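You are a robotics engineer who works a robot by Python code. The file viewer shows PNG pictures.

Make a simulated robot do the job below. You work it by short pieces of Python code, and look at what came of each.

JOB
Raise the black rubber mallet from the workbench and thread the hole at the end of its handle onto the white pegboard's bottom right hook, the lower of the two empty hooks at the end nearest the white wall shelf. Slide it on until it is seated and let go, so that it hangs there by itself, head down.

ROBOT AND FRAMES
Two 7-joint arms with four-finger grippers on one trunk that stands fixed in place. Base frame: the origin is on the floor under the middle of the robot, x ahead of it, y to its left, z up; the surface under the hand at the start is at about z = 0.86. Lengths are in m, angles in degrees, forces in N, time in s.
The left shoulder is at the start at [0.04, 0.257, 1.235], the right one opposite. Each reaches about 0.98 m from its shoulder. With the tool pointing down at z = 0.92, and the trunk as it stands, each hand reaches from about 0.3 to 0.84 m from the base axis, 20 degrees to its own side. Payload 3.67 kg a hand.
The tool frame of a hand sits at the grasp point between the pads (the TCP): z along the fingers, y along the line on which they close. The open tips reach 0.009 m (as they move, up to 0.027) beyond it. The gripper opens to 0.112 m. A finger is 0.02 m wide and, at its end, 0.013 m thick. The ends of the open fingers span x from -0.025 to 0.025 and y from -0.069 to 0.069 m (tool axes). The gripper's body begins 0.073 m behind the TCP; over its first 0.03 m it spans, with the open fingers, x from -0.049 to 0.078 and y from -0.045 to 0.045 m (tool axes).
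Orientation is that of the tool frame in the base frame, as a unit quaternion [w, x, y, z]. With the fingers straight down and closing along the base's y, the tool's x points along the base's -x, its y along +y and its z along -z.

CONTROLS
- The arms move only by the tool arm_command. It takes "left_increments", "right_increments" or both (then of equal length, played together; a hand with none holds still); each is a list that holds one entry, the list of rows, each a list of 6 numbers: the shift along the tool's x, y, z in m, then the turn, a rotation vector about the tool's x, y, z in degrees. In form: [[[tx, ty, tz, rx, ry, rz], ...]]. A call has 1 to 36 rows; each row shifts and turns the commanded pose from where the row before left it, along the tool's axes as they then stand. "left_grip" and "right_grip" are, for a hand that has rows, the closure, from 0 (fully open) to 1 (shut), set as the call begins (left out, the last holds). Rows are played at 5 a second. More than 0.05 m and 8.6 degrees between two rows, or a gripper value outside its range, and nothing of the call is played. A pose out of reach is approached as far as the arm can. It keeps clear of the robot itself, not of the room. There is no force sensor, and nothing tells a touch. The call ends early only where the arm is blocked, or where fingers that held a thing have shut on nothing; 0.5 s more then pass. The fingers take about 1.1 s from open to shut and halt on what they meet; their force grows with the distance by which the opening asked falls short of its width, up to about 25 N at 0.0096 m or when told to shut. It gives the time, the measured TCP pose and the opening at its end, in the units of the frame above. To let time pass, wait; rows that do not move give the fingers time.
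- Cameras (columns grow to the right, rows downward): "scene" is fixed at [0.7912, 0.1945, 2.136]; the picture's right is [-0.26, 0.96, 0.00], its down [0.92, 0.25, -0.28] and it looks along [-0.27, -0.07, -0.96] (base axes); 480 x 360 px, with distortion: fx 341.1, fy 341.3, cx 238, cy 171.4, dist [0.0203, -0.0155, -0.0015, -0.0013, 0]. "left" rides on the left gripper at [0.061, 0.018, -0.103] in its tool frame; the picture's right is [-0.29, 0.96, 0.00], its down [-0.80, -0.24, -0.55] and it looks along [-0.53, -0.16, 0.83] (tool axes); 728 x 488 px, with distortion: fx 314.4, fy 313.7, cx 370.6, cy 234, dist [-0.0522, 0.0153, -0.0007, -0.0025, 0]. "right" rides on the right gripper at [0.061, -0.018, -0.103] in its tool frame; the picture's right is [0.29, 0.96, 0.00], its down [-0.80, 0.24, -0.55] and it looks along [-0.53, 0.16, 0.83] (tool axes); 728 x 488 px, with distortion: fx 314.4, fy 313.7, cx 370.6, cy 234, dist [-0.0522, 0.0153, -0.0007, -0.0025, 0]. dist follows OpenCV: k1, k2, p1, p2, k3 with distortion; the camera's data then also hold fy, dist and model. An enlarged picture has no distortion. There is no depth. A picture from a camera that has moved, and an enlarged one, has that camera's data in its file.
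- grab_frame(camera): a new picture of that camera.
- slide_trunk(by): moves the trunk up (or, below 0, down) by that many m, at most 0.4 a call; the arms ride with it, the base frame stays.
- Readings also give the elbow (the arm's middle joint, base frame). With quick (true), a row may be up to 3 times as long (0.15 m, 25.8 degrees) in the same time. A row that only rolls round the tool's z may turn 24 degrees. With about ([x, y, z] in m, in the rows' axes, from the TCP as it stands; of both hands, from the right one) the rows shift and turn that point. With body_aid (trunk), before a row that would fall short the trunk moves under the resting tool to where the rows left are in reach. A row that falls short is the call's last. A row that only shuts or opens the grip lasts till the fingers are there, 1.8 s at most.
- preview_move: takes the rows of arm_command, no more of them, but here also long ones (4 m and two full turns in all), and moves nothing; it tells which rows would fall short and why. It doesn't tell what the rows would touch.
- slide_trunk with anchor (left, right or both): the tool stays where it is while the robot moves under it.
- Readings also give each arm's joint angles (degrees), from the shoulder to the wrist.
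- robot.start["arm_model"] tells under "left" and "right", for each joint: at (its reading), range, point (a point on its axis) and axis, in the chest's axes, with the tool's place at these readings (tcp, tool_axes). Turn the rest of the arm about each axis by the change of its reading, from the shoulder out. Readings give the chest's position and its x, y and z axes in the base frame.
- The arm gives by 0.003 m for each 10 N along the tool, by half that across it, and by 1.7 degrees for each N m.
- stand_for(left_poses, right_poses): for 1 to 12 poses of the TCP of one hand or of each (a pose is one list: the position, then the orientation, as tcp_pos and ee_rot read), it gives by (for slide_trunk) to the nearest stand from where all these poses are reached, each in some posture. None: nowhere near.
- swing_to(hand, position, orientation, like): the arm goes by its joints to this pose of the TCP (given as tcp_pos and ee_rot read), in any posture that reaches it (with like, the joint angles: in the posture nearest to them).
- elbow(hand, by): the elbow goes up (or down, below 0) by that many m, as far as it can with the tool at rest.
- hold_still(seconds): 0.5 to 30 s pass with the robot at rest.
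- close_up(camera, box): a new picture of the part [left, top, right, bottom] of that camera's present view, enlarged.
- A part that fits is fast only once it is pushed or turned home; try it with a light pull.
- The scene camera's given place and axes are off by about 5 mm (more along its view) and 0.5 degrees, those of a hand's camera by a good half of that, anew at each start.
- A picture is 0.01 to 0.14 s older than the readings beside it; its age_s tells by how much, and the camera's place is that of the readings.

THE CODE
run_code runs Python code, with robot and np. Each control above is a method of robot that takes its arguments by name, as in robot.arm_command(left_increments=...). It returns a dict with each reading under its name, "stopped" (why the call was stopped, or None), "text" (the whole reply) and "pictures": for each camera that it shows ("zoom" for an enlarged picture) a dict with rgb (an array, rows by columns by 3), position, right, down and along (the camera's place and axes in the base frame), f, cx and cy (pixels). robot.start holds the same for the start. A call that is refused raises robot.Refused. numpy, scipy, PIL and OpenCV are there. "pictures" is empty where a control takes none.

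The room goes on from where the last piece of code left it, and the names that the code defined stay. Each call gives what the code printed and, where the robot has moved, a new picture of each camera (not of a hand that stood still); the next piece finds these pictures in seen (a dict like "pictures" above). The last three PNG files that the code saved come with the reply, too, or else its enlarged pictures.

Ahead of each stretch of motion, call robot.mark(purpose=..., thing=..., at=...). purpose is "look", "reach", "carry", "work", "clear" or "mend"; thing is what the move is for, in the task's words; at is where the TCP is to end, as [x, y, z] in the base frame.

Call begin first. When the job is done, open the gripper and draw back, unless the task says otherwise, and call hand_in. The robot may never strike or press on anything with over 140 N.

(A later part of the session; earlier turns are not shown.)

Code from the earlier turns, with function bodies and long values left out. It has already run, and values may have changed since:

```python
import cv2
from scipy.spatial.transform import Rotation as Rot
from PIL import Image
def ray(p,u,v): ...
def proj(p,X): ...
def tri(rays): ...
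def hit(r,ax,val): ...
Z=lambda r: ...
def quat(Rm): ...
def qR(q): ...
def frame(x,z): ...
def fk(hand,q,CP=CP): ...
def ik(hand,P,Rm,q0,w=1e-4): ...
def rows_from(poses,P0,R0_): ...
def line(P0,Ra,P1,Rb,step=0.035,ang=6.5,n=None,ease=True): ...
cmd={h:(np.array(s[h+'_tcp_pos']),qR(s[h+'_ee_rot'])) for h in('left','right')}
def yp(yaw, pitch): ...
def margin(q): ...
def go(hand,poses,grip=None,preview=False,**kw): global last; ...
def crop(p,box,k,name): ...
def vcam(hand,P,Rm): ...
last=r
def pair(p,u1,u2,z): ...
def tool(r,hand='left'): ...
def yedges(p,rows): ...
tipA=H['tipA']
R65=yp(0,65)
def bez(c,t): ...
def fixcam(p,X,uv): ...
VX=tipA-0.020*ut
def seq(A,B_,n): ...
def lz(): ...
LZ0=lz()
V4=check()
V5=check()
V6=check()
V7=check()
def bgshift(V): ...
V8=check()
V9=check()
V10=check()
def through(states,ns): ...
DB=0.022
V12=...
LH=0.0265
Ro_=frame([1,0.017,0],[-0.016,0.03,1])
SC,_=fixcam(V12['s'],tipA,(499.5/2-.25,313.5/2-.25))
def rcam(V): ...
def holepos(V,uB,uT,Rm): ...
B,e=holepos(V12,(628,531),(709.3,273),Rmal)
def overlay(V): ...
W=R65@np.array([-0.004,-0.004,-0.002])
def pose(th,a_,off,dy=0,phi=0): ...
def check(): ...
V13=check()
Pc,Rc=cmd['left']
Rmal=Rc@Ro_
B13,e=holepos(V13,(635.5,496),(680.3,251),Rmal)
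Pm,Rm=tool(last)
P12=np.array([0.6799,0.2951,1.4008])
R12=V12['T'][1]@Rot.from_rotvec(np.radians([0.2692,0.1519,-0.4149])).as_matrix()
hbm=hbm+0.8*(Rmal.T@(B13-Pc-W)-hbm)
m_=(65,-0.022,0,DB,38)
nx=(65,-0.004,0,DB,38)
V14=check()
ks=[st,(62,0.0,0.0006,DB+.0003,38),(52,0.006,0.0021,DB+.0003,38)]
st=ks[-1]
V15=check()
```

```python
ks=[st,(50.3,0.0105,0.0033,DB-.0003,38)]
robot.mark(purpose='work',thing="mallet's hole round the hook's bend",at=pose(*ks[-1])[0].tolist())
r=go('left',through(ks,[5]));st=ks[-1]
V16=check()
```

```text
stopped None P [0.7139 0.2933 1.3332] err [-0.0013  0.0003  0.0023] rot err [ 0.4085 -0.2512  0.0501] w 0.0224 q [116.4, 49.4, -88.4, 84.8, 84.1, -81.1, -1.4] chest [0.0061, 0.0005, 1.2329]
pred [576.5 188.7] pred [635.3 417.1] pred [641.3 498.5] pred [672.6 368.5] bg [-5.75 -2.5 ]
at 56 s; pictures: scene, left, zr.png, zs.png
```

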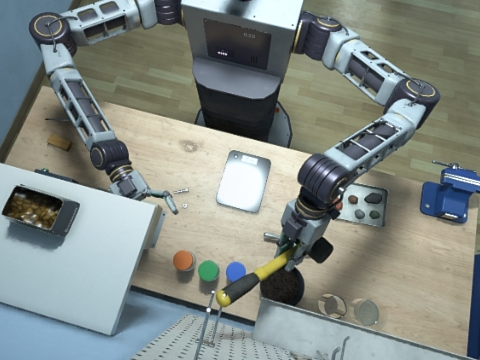

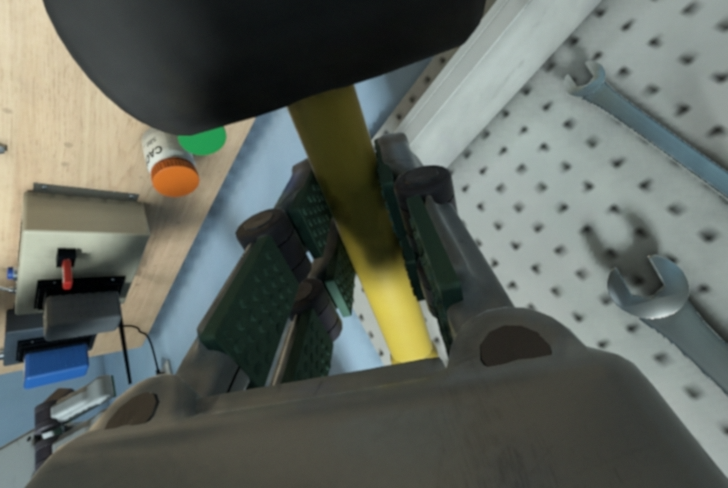

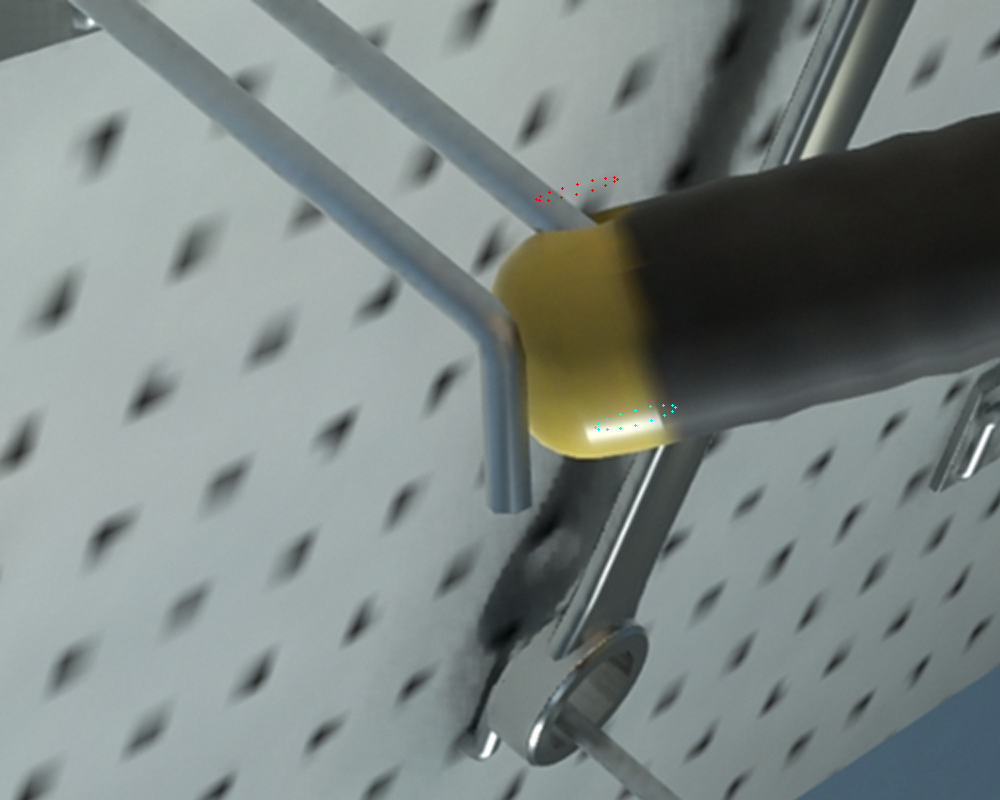

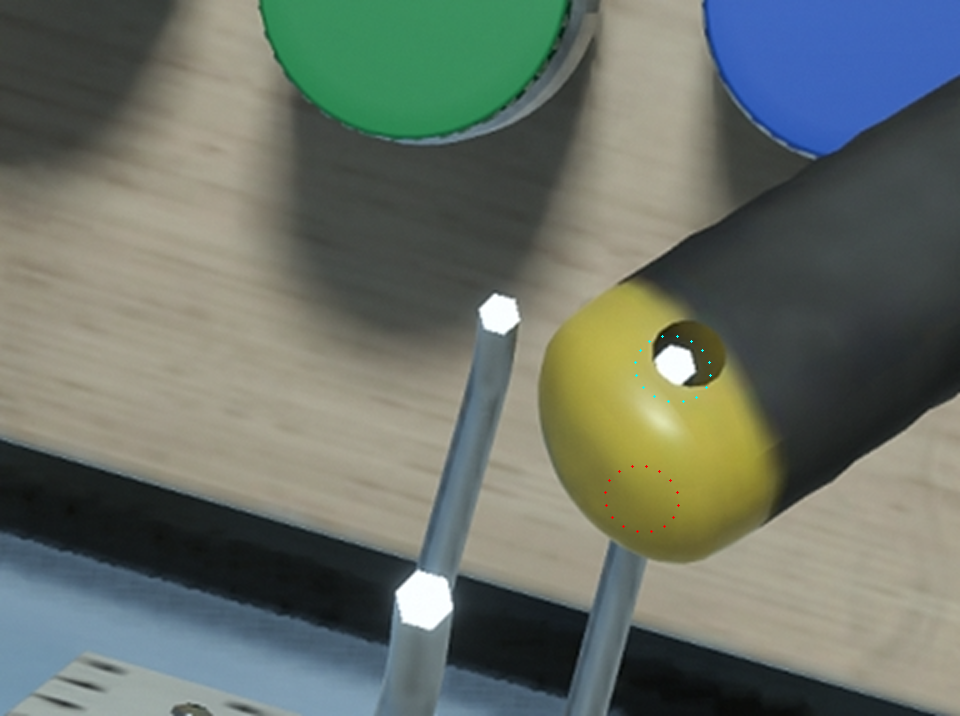

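```python
def tile(V,cx,cy,w=60,h=30,k=8,g=0.55):
    im=V['r']['rgb'][cy-h:cy+h,cx-w:cx+w];im=((im/255.)**g*255).astype(np.uint8)
    return cv2.resize(im,None,fx=k,fy=k,interpolation=cv2.INTER_CUBIC)
Image.fromarray(np.concatenate([tile(V9,335,135),tile(V16,395,112)],0)).save('c1.png')
Image.fromarray(np.concatenate([tile(V5,335,135),tile(V15,395,112)],0)).save('c2.png')
Image.fromarray(np.concatenate([np.concatenate([LZ0['rgb'],V9['l']['rgb']],1),np.concatenate([V14['l']['rgb'],V16['l']['rgb']],1)],0)).save('c3.png')
```

```text
at 56 s; pictures: c1.png, c2.png, c3.png
```

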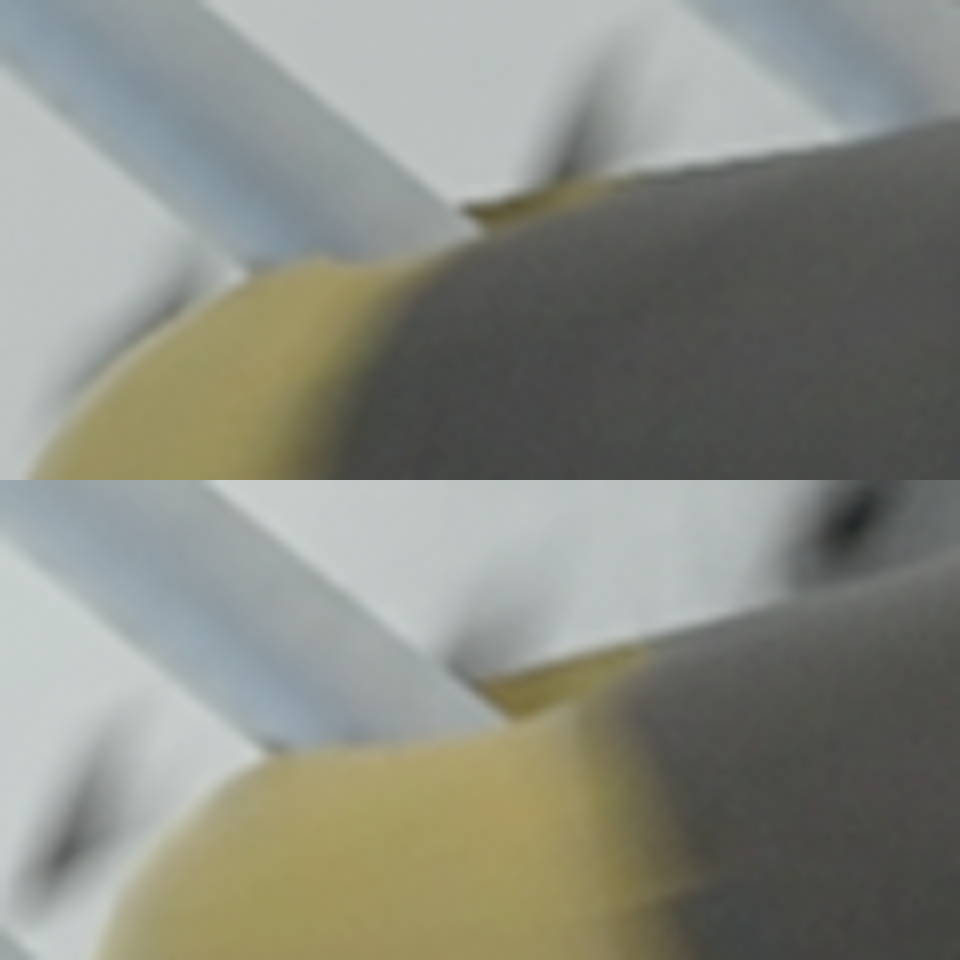

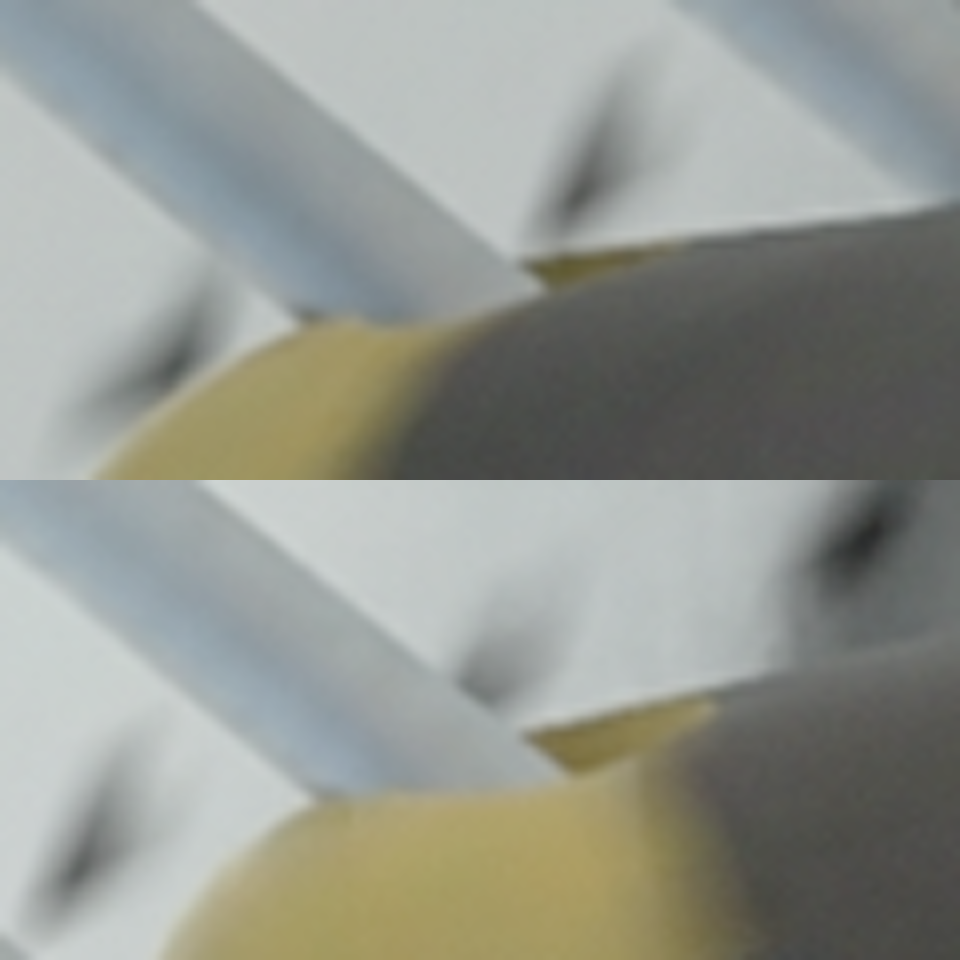

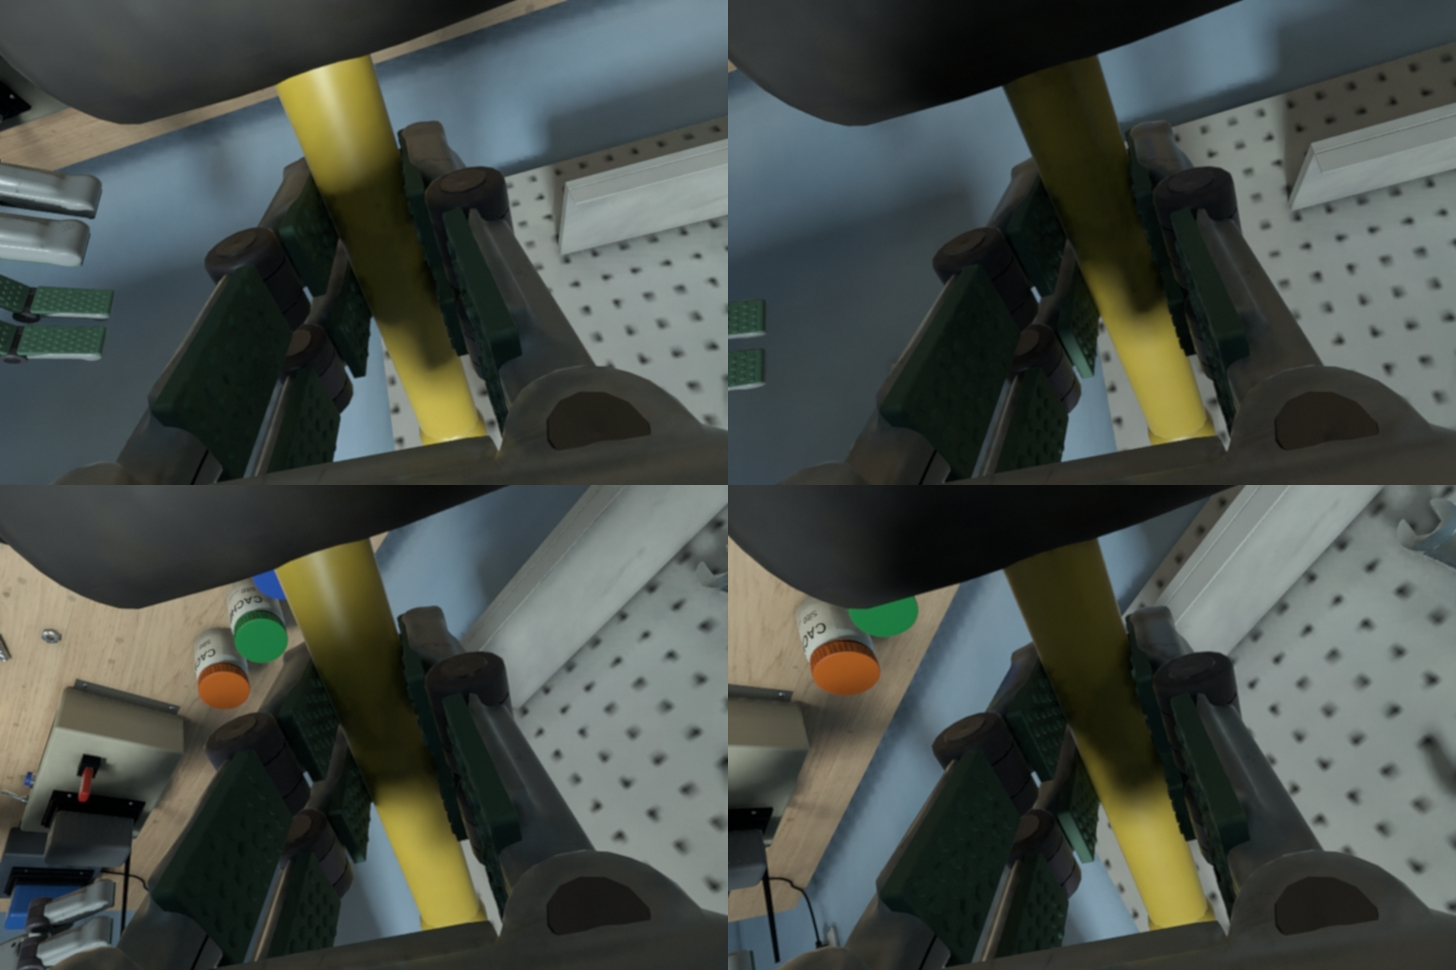

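```python
def seat(V,uB,uT,th,dy):
    Rw=yp(0,th);o1,d1=ray(rcam(V),uB[0]-.5,uB[1]-.5);o2,d2=ray(SC,uT[0]/2-.25,uT[1]/2-.25)
    B,e=tri([(o1,d1),(o2+LH*Rw[:,2],d2)]);loc=Rw.T@(VX+[0,dy,0]-B)
    n=np.cross(d1,d2);n/=np.linalg.norm(n)
    print('th',th,'a %.2f off %.2f y %.2f gap %.2f'%(-loc[2]*1e3,loc[0]*1e3,-loc[1]*1e3,1e3*(o2+LH*Rw[:,2]-o1)@n),'entry line at s=4: %.2f'%(loc[0]*1e3-2.25/np.cos(np.radians(th-3))-(-loc[2]*1e3-4)*np.tan(np.radians(th-3))))
seat(V5,(341.4,140.1),(499,295),51.3,0)
seat(V9,(334,132.4),(503,301),49.7,0)
seat(V15,(404.7,114.5),(690.5,346.5),52,DB)
seat(V16,(397.1,108.6),(689,353.7),49.6,DB)
```

```text
th 51.3 a 6.30 off 2.40 y -0.47 gap -0.84 entry line at s=4: -3.56
th 49.7 a 7.38 off 3.23 y -0.03 gap -0.18 entry line at s=4: -3.64
th 52 a 5.88 off 2.20 y 1.22 gap -0.17 entry line at s=4: -3.39
th 49.6 a 6.93 off 3.33 y 1.29 gap -0.29 entry line at s=4: -3.04
at 56 s; pictures: none, as the robot has not moved
```

```python
ks=[st,(51,0.0072,0.0033,DB-.0003,38),(51,0.0075,0.0036,DB-.0010,36)]
robot.mark(purpose='work',thing="mallet's hole round the hook's bend",at=pose(*ks[-1])[0].tolist())
r=go('left',through(ks,[3,3]));st=ks[-1]
V17=check();Image.fromarray(tile(V17,395,112)).save('c1.png')
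```

```text
stopped None P [0.7092 0.2879 1.3327] err [-0.0001  0.0011  0.0003] rot err [-0.0697  0.0104  0.0771] w 0.0224 q [117.6, 49.2, -89.8, 85.6, 84.7, -81.7, 1.7] chest [0.0074, 0.0013, 1.2336]
pred [579.4 221.7] pred [635.9 450. ] pred [638.9 484.1] pred [669.6 355.7] bg [-5.    0.25]
at 58 s; pictures: scene, left, zr.png, zs.png, c1.png
```

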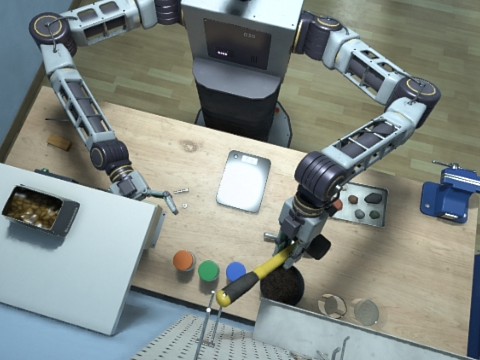

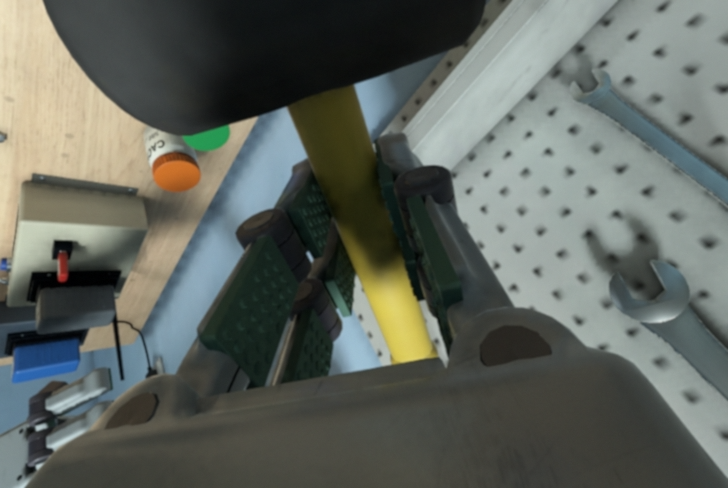

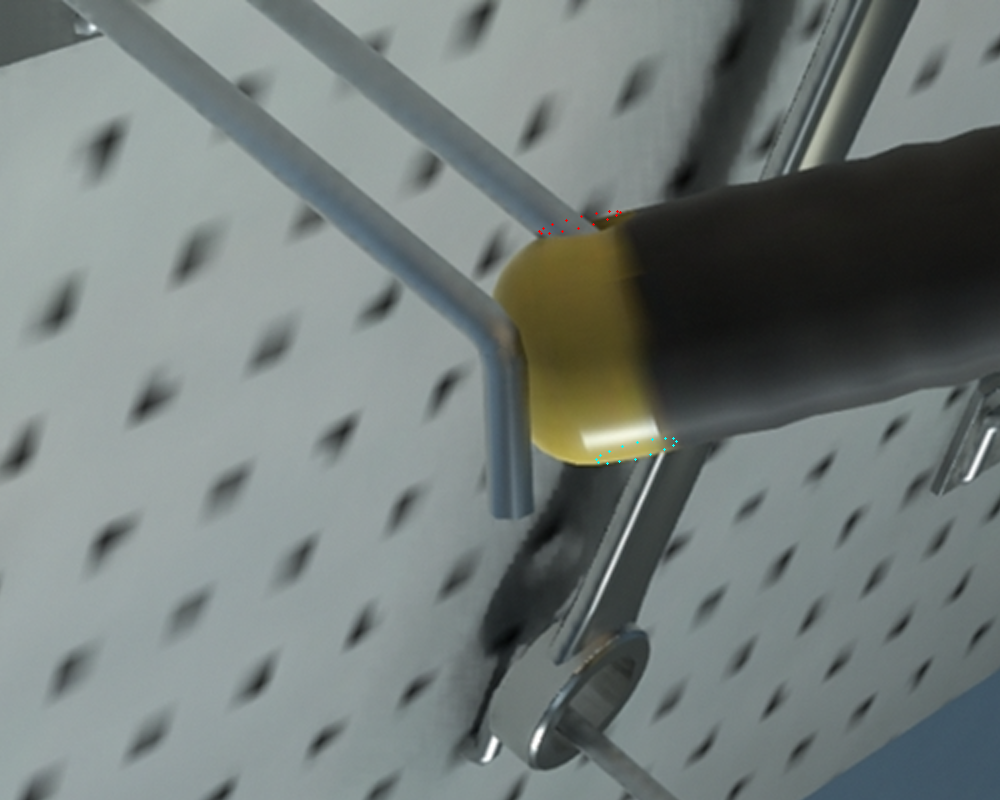

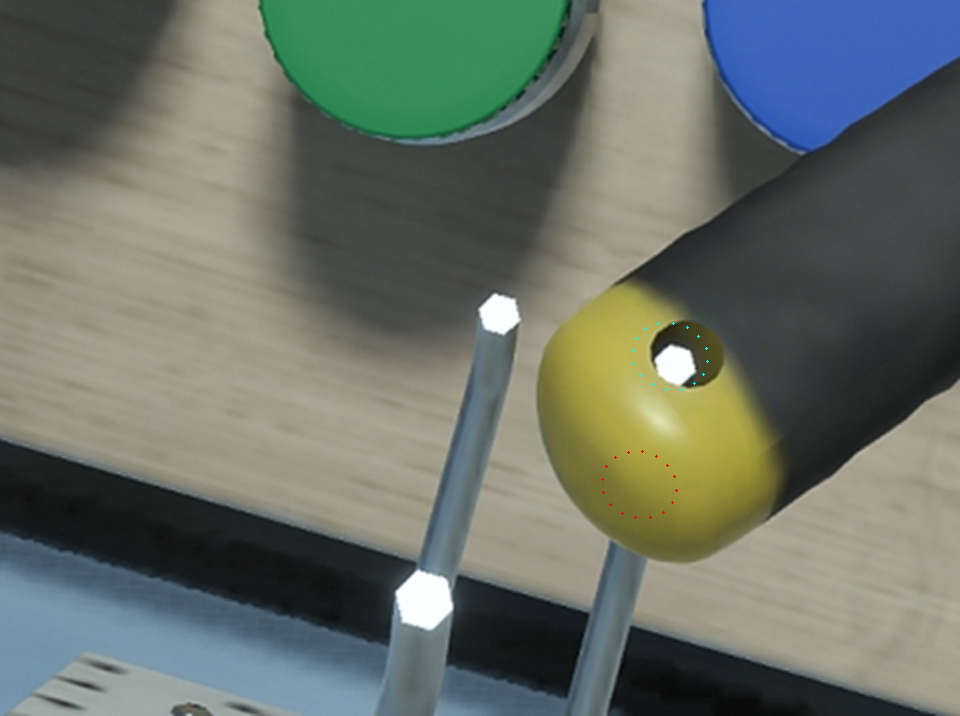

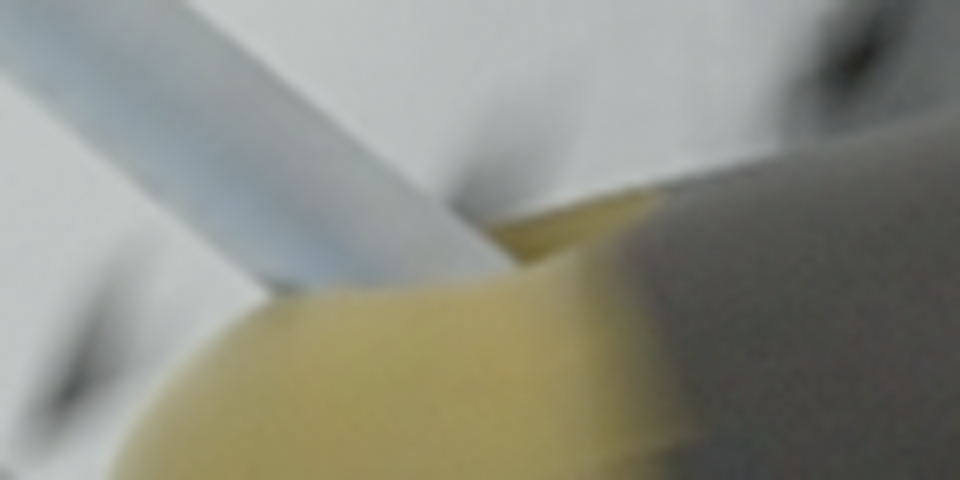

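```python
ks=[st,(53.5,0.0035,0.0024,DB-.0009,38),(53,0.0042,0.0028,DB-.0009,39),(52,0.0055,0.0050,DB-.0009,40)]
robot.mark(purpose='mend',thing="mallet's hole round the hook's bend",at=pose(*ks[-1])[0].tolist())
r=go('left',through(ks,[3,1,4]));st=ks[-1]
V18=check();Image.fromarray(tile(V18,395,112)).save('c1.png')
```

```text
stopped None P [0.7127 0.2988 1.3419] err [-0.0015  0.001  -0.0004] rot err [0.0771 0.3112 0.3458] w 0.0224 q [117.9, 48.0, -89.2, 81.9, 85.7, -83.5, -5.4] chest [0.0073, 0.0015, 1.2335]
pred [574.6 237.3] pred [627.8 465. ] pred [639.2 484.3] pred [669.1 358.7] bg [-5.25 -0.75]
at 60 s; pictures: scene, left, zr.png, zs.png, c1.png
```

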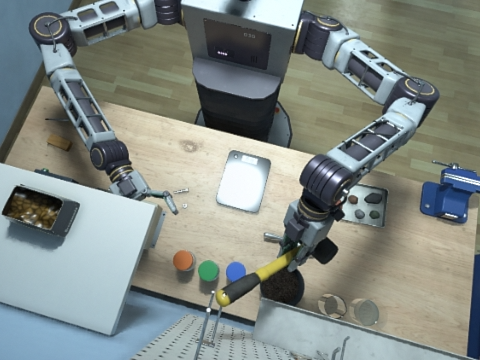

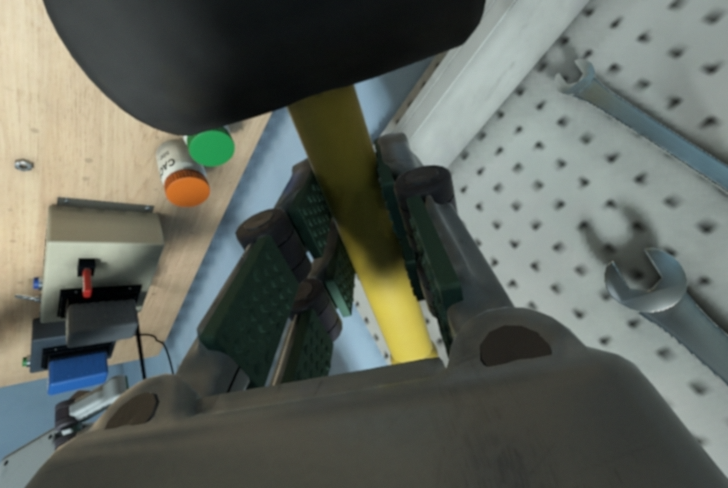

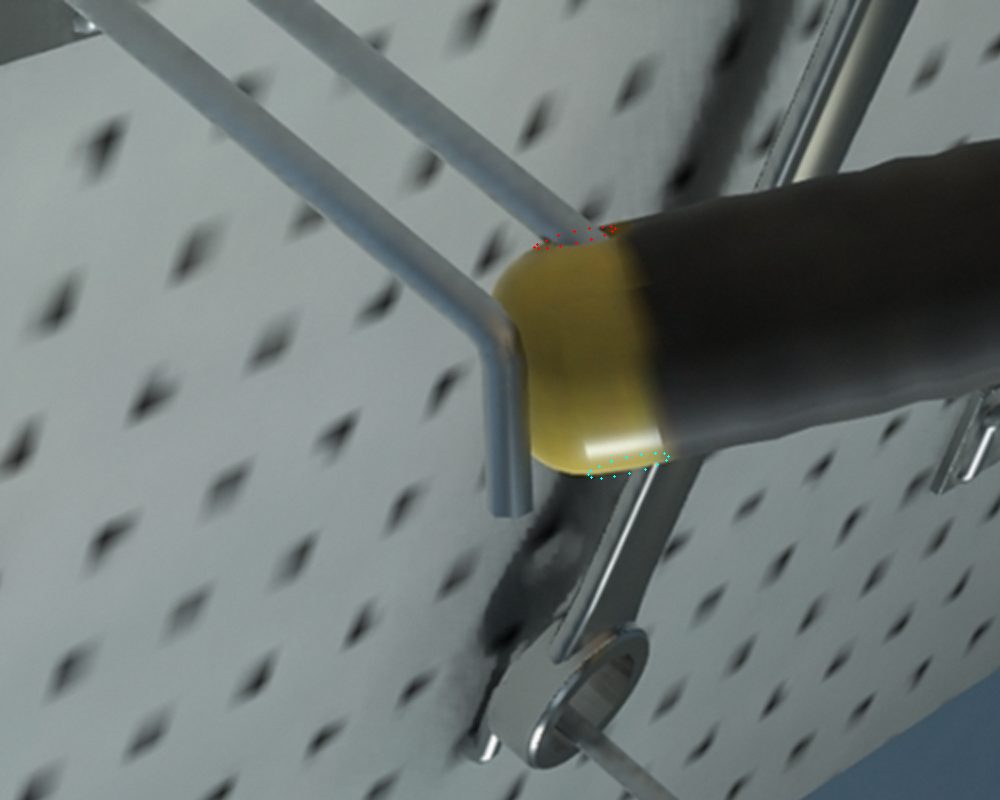

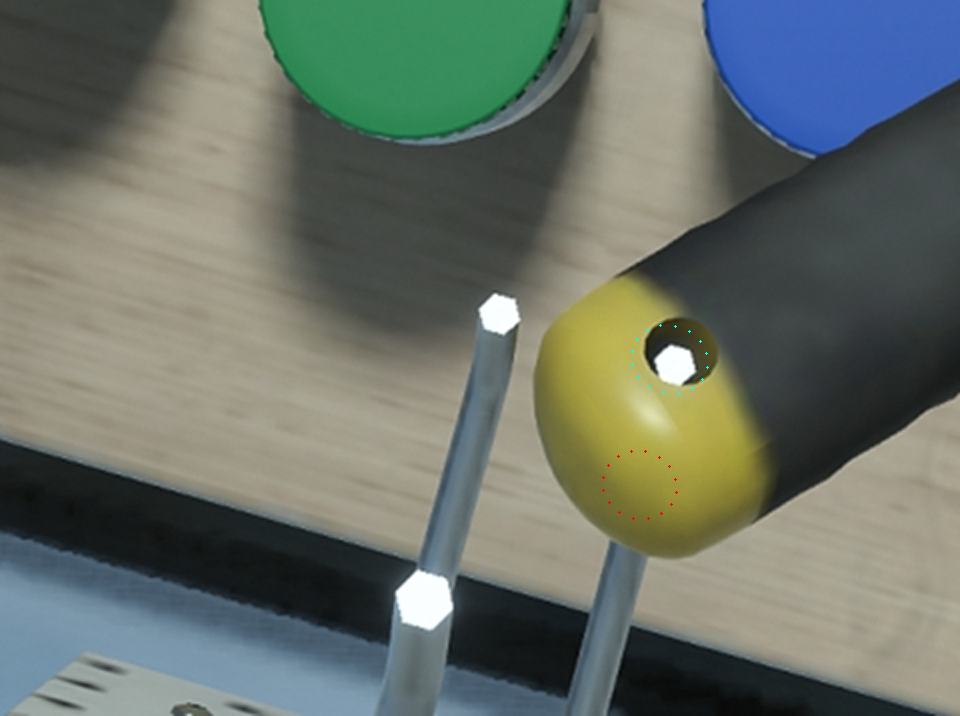

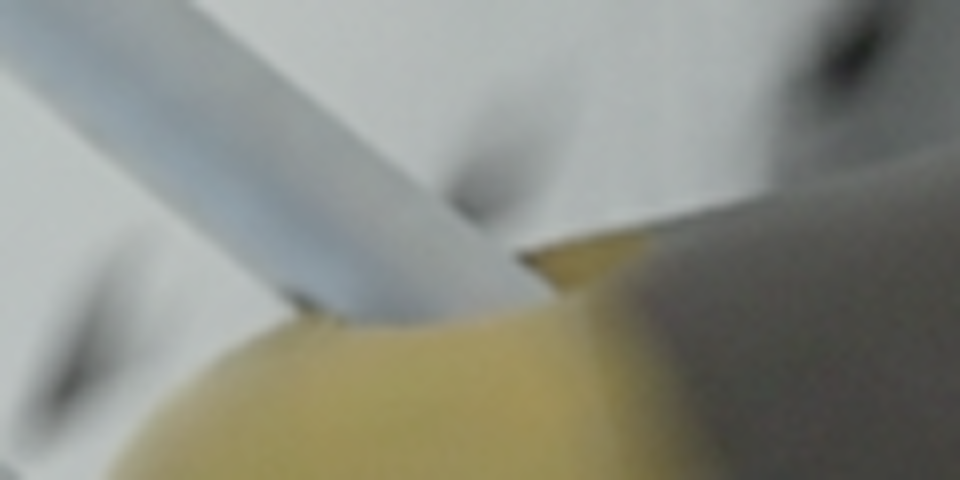

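```python
def rim(x_,y_,cx=395,cy=112): return (cx-60+(x_-158)/8,cy-30+(y_+41)/8)
seat(V17,rim(666,192),(687.5,354),50.8,DB)
seat(V18,rim(660,233),(681,351.3),52,DB)
```

```text
th 50.8 a 6.90 off 3.05 y 1.10 gap -0.18 entry line at s=4: -3.49
th 52 a 5.65 off 3.23 y 0.35 gap -0.40 entry line at s=4: -2.10
at 60 s; pictures: none, as the robot has not moved
```

```python
def sil(V,col):
    g=V['r']['rgb'].astype(float).mean(2);g=cv2.GaussianBlur(g,(0,0),0.8)[:,col-1:col+2].mean(1);d=np.gradient(g)
    return g,d
def edge(V,col,v0,sgn,w=8):
    g,d=sil(V,col);v0=int(v0);i=v0-w+np.argmax(sgn*d[v0-w:v0+w]);y0,y1,y2=sgn*d[i-1:i+2];return i+0.5*(y0-y2)/(y0-2*y1+y2)
for nm,V,g in[('V4',V4,(144,142,275,277)),('V5',V5,(132,117,261,253)),('V6',V6,(124,89,254,230)),('V7',V7,(107,58,238,197)),('V8',V8,(118,80,249,222)),('V9',V9,(123,101,253,239))]:
    rc=rcam(V);pts=[]
    for col,v0 in((368,g[0]),(560,g[1])):
        v_=edge(V,col,v0,-1);pts.append(hit(ray(rc,col,v_),1,tipA[1]))
    d=pts[0]-pts[1];print(nm,90-np.degrees(np.arctan2(d[2],d[0])))
Image.fromarray(np.concatenate([tile(V6,335,135),tile(V7,335,135)],0)).save('c1.png')
Image.fromarray(np.concatenate([tile(V8,335,135),tile(V10,335,135)],0)).save('c2.png')
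```

```text
V4 55.84281701682111
V5 52.17558602523129
V6 48.01537640711141
V7 44.7255671577379
V8 46.9957255314166
V9 50.76503033910273
at 60 s; pictures: c1.png, c2.png
```

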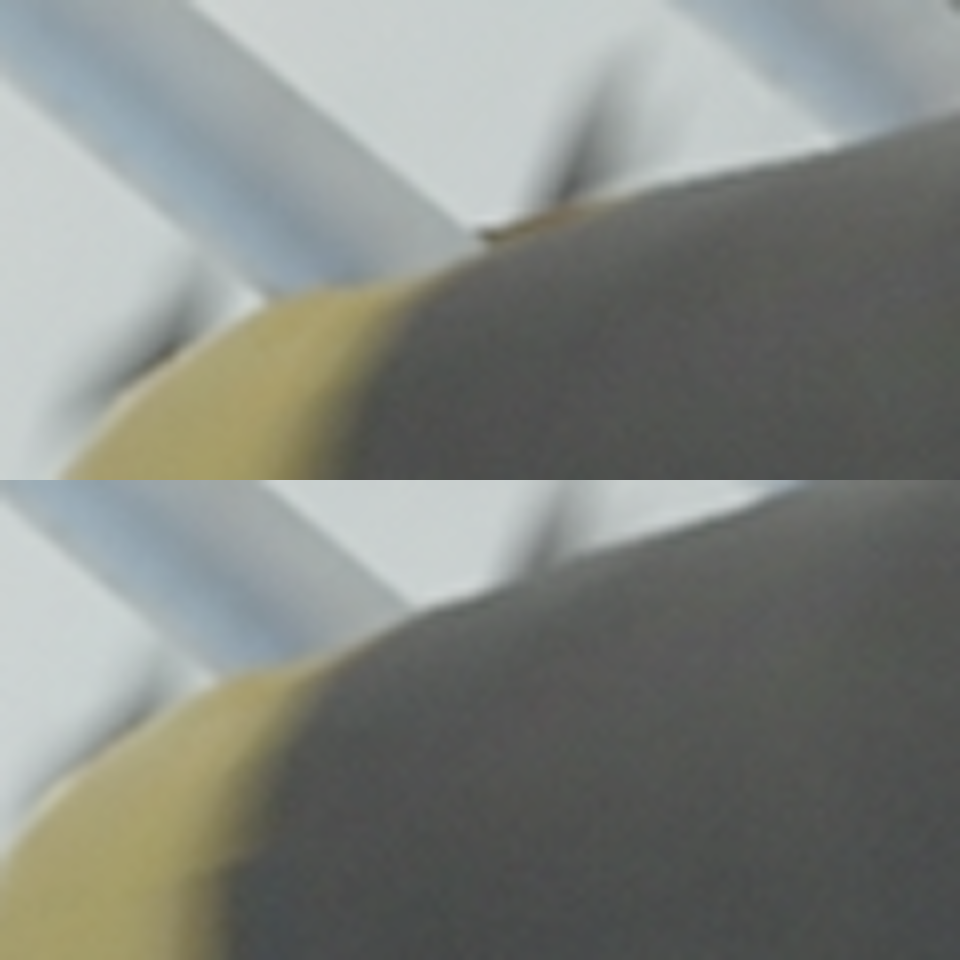

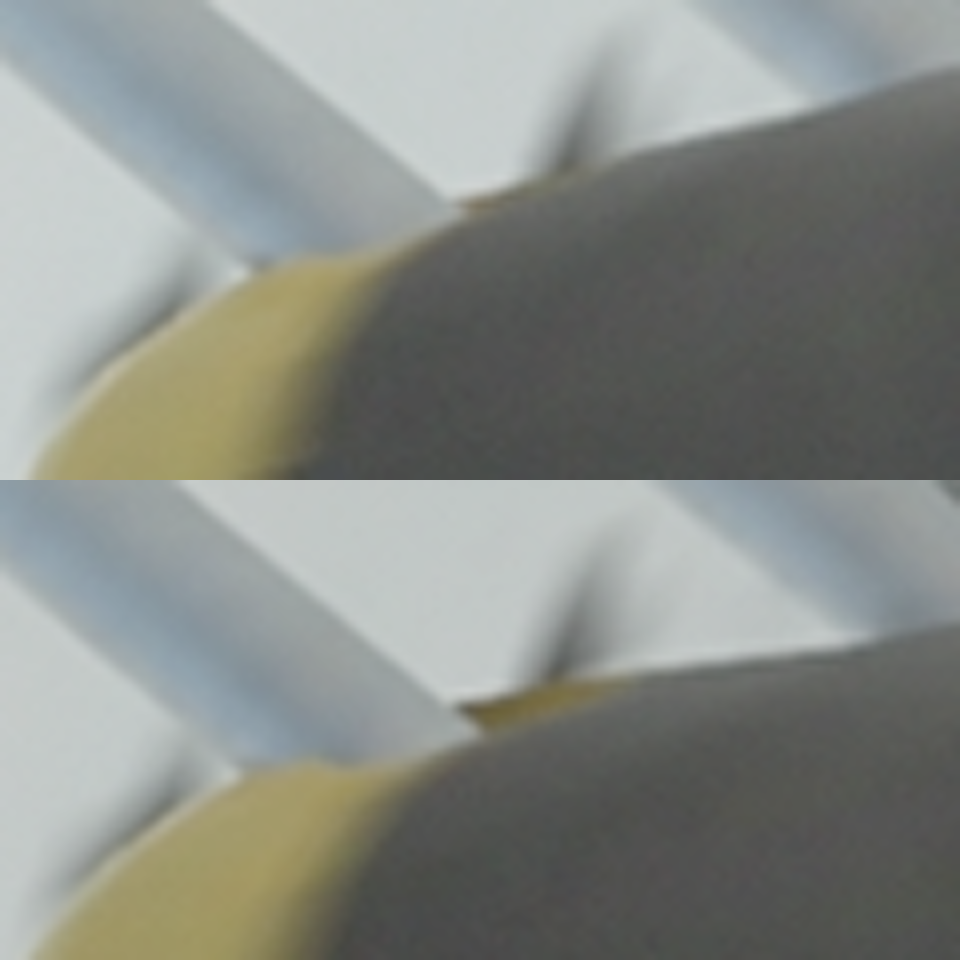

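```python
tc=lambda x_,y_,cx=335,cy=135:(cx-60+x_/8,cy-30+y_/8)
seat(V5,(341.4,140.1),(499,295),51.4,0)
seat(V6,tc(473,244),(505.5,294),47.2,0)
seat(V7,tc(391,133),(506,290),43.9,0)
seat(V8,tc(452,213),(505.5,293.5),46.2,0)
seat(V9,(334,132.4),(503,301),50,0)
seat(V10,tc(477,241),(504,302),50.3,0)
def stile(V,cx,cy,w=30,k=8):
    return cv2.resize(V['s']['rgb'][cy-w:cy+w,cx-w:cx+w],None,fx=k,fy=k,interpolation=cv2.INTER_CUBIC)
Image.fromarray(np.concatenate([np.concatenate([stile(V,252,150) for V in row],1) for row in((V5,V6,V7),(V8,V9,V10))],0)).save('c1.png')
```

```text
th 51.4 a 6.29 off 2.39 y -0.48 gap -0.81 entry line at s=4: -3.59
th 47.2 a 7.30 off 3.18 y 0.01 gap -0.14 entry line at s=4: -3.17
th 43.9 a 8.00 off 3.39 y -0.20 gap 0.16 entry line at s=4: -3.05
th 46.2 a 7.70 off 3.23 y -0.07 gap -0.01 entry line at s=4: -3.33
th 50 a 7.35 off 3.19 y -0.05 gap -0.08 entry line at s=4: -3.71
th 50.3 a 7.09 off 3.20 y 0.20 gap -0.40 entry line at s=4: -3.47
at 60 s; pictures: c1.png
```

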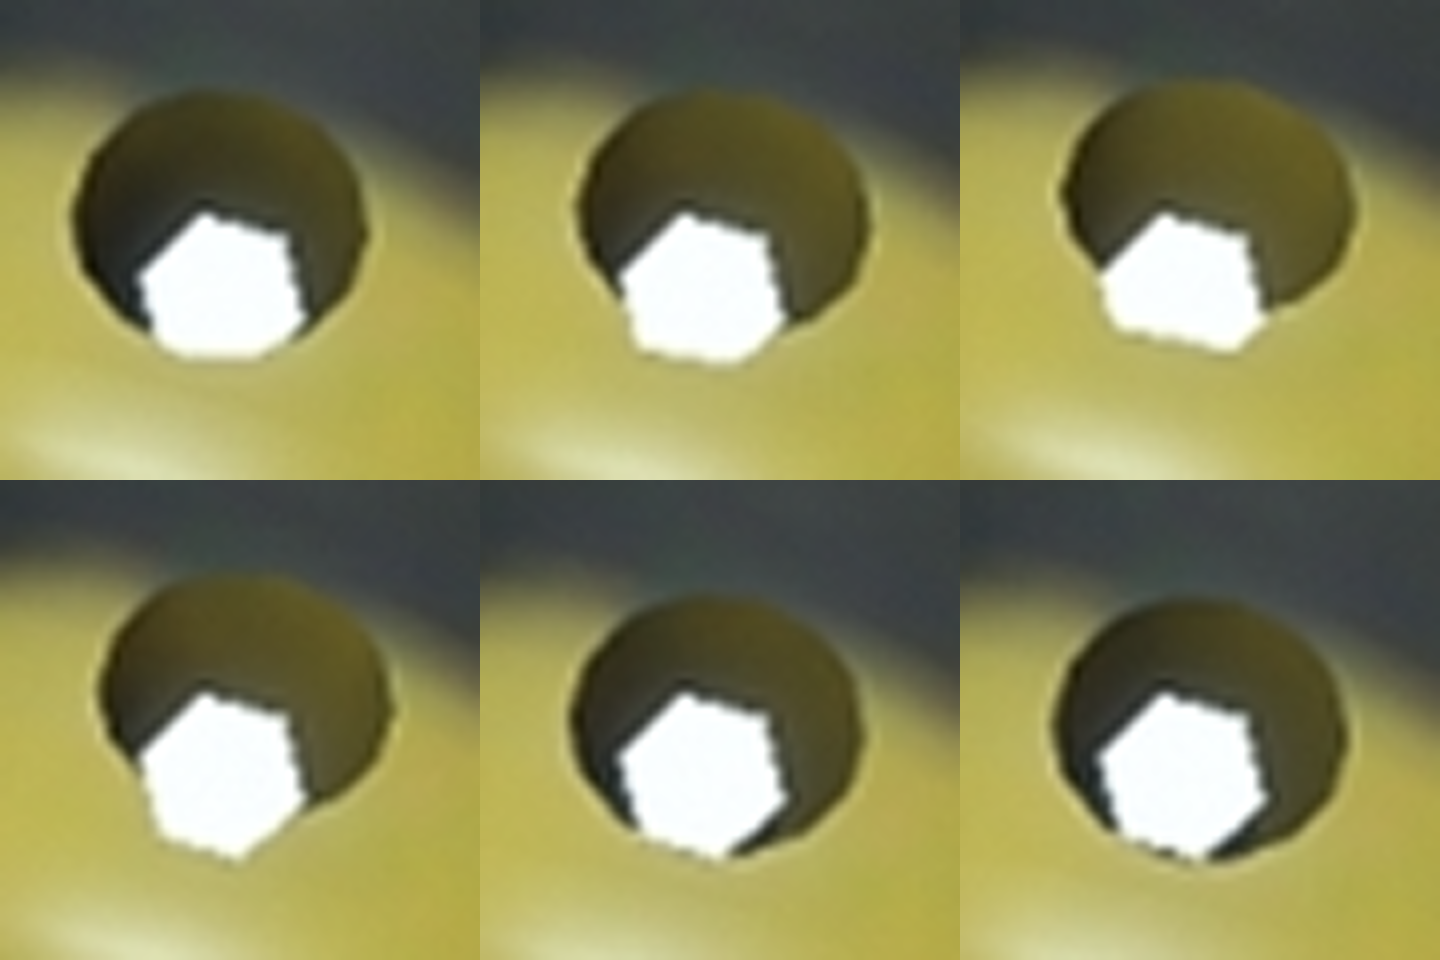

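```python
ks=[st,(50,0.0092,0.0042,DB-.0008,32),(49.5,0.0098,0.0042,DB-.0007,22.5)]
robot.mark(purpose='work',thing="mallet's hole round the hook's bend",at=pose(*ks[-1])[0].tolist())
r=go('left',through(ks,[3,4]));st=ks[-1]
def chk():
    V=check();Image.fromarray(np.concatenate([tile(V,390,108),stile(V,340,178)],1)).save('c1.png');return V
V19=chk()
```

```text
stopped None P [0.6954 0.2464 1.3129] err [-0.0013 -0.     -0.0004] rot err [-0.0592 -0.4782  0.0324] w 0.0224 q [116.3, 49.2, -89.9, 92.5, 81.7, -79.4, 22.3] chest [0.007, 0.001, 1.2335]
pred [574.5 199.8] pred [635.7 427.6] pred [637.  501.1] pred [669.1 368.4] bg [-3.   -1.25]
at 62 s; pictures: scene, left, zr.png, zs.png, c1.png
```

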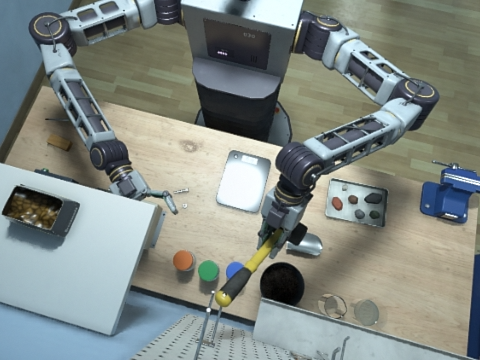

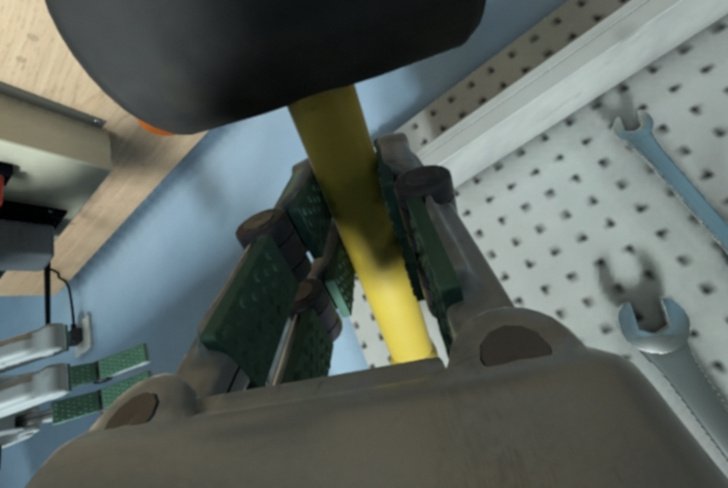

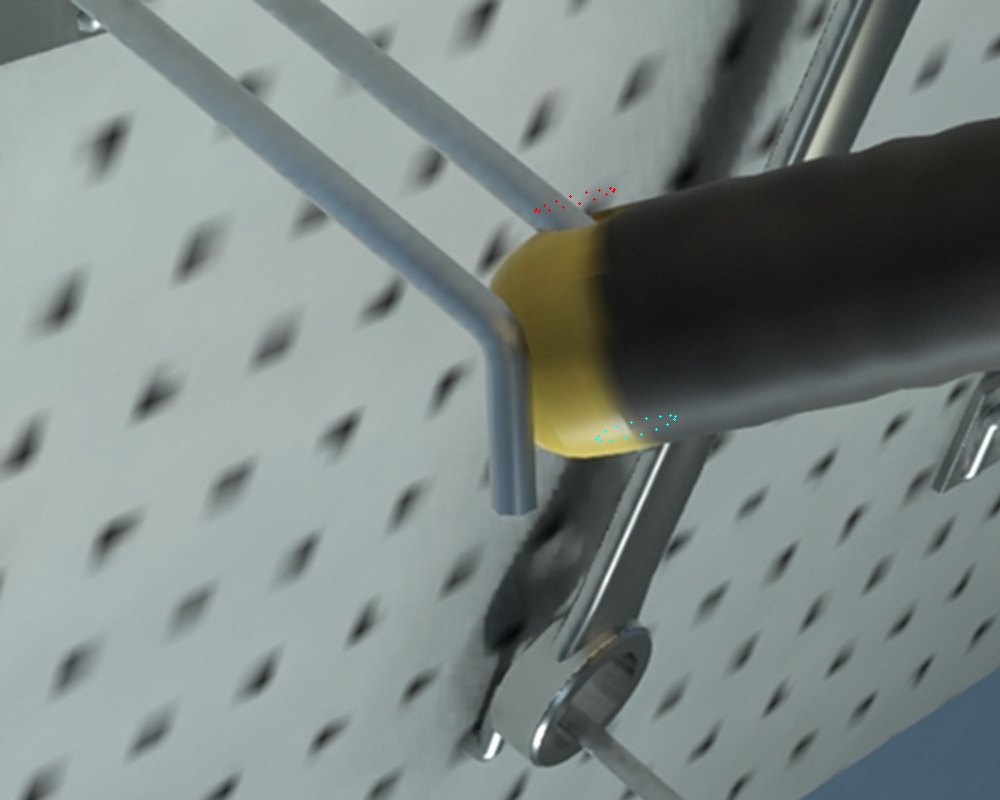

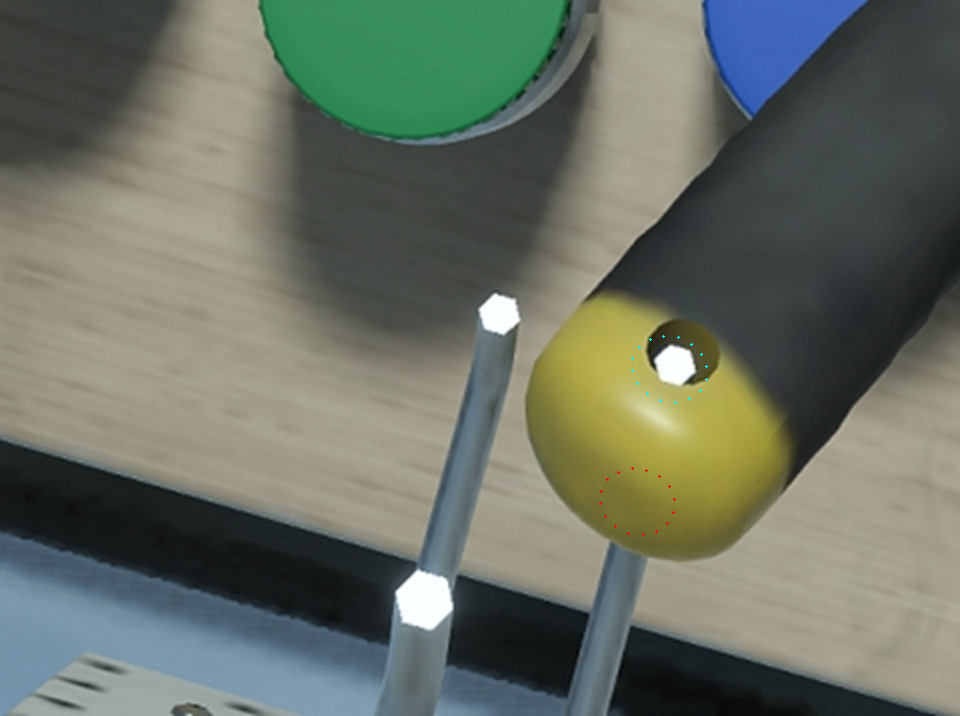

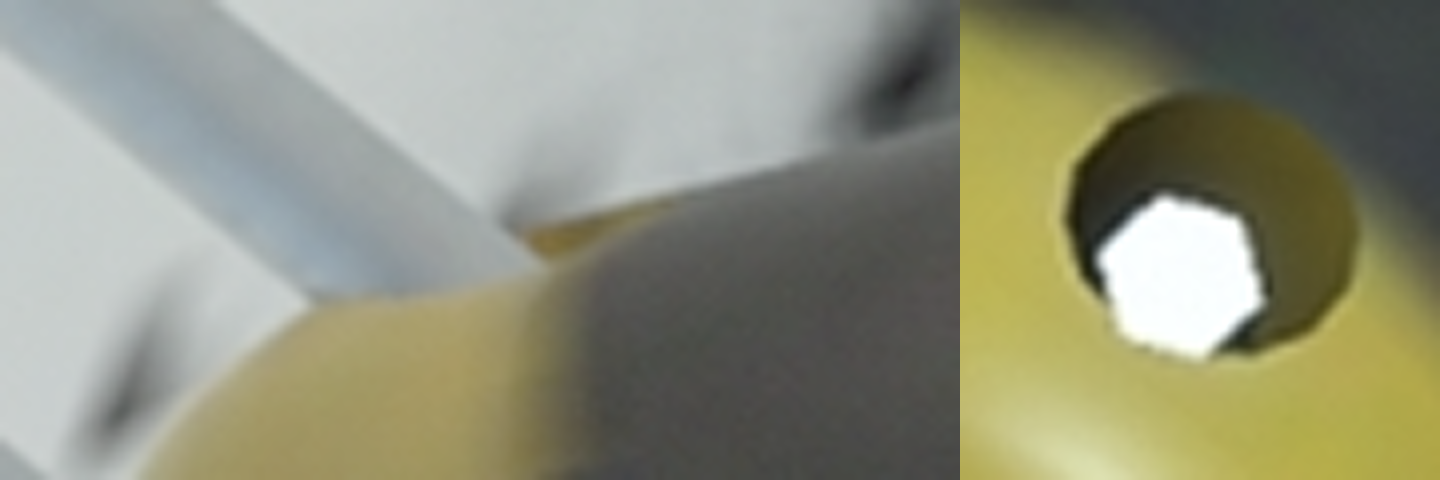

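```python
def seat2(V,rend,top,th): seat(V,rim(*rend,390,108),((310+(top[0]-960)/8)*2,(148+top[1]/8)*2),th,DB)
seat2(V19,(690,196),(1213,223),48.9)
def lag():
    P,Rm=tool(last);Pc,Rc=cmd['left'];e=Rc.T@(P-Pc)*1e3;print('lag mm (tool)',e.round(1));return e
ks=[st,(48,0.0100,0.0040,DB-.0005,13),(46.5,0.0104,0.0039,DB-.0003,4)]
robot.mark(purpose='work',thing="mallet's hole round the hook's bend",at=pose(*ks[-1])[0].tolist())
r=go('left',through(ks,[4,4]));st=ks[-1];lag()
V20=chk()
```

```text
th 48.9 a 7.65 off 3.17 y 0.48 gap -0.01 entry line at s=4: -3.83
stopped None P [0.692  0.1848 1.2969] err [-0.0007 -0.0002  0.0011] rot err [-0.7391  0.1087  0.3   ] w 0.0224 q [115.4, 44.9, -90.7, 96.5, 76.8, -77.9, 49.6] chest [0.0063, -0.0004, 1.2333]
lag mm (tool) [-0.2 -0.3 -1.3]
pred [574.7 189.9] pred [645.3 416. ] pred [639.2 505.5] pred [674.  363.6] bg [-2.75 -4.25]
at 64 s; pictures: scene, left, zr.png, zs.png, c1.png
```

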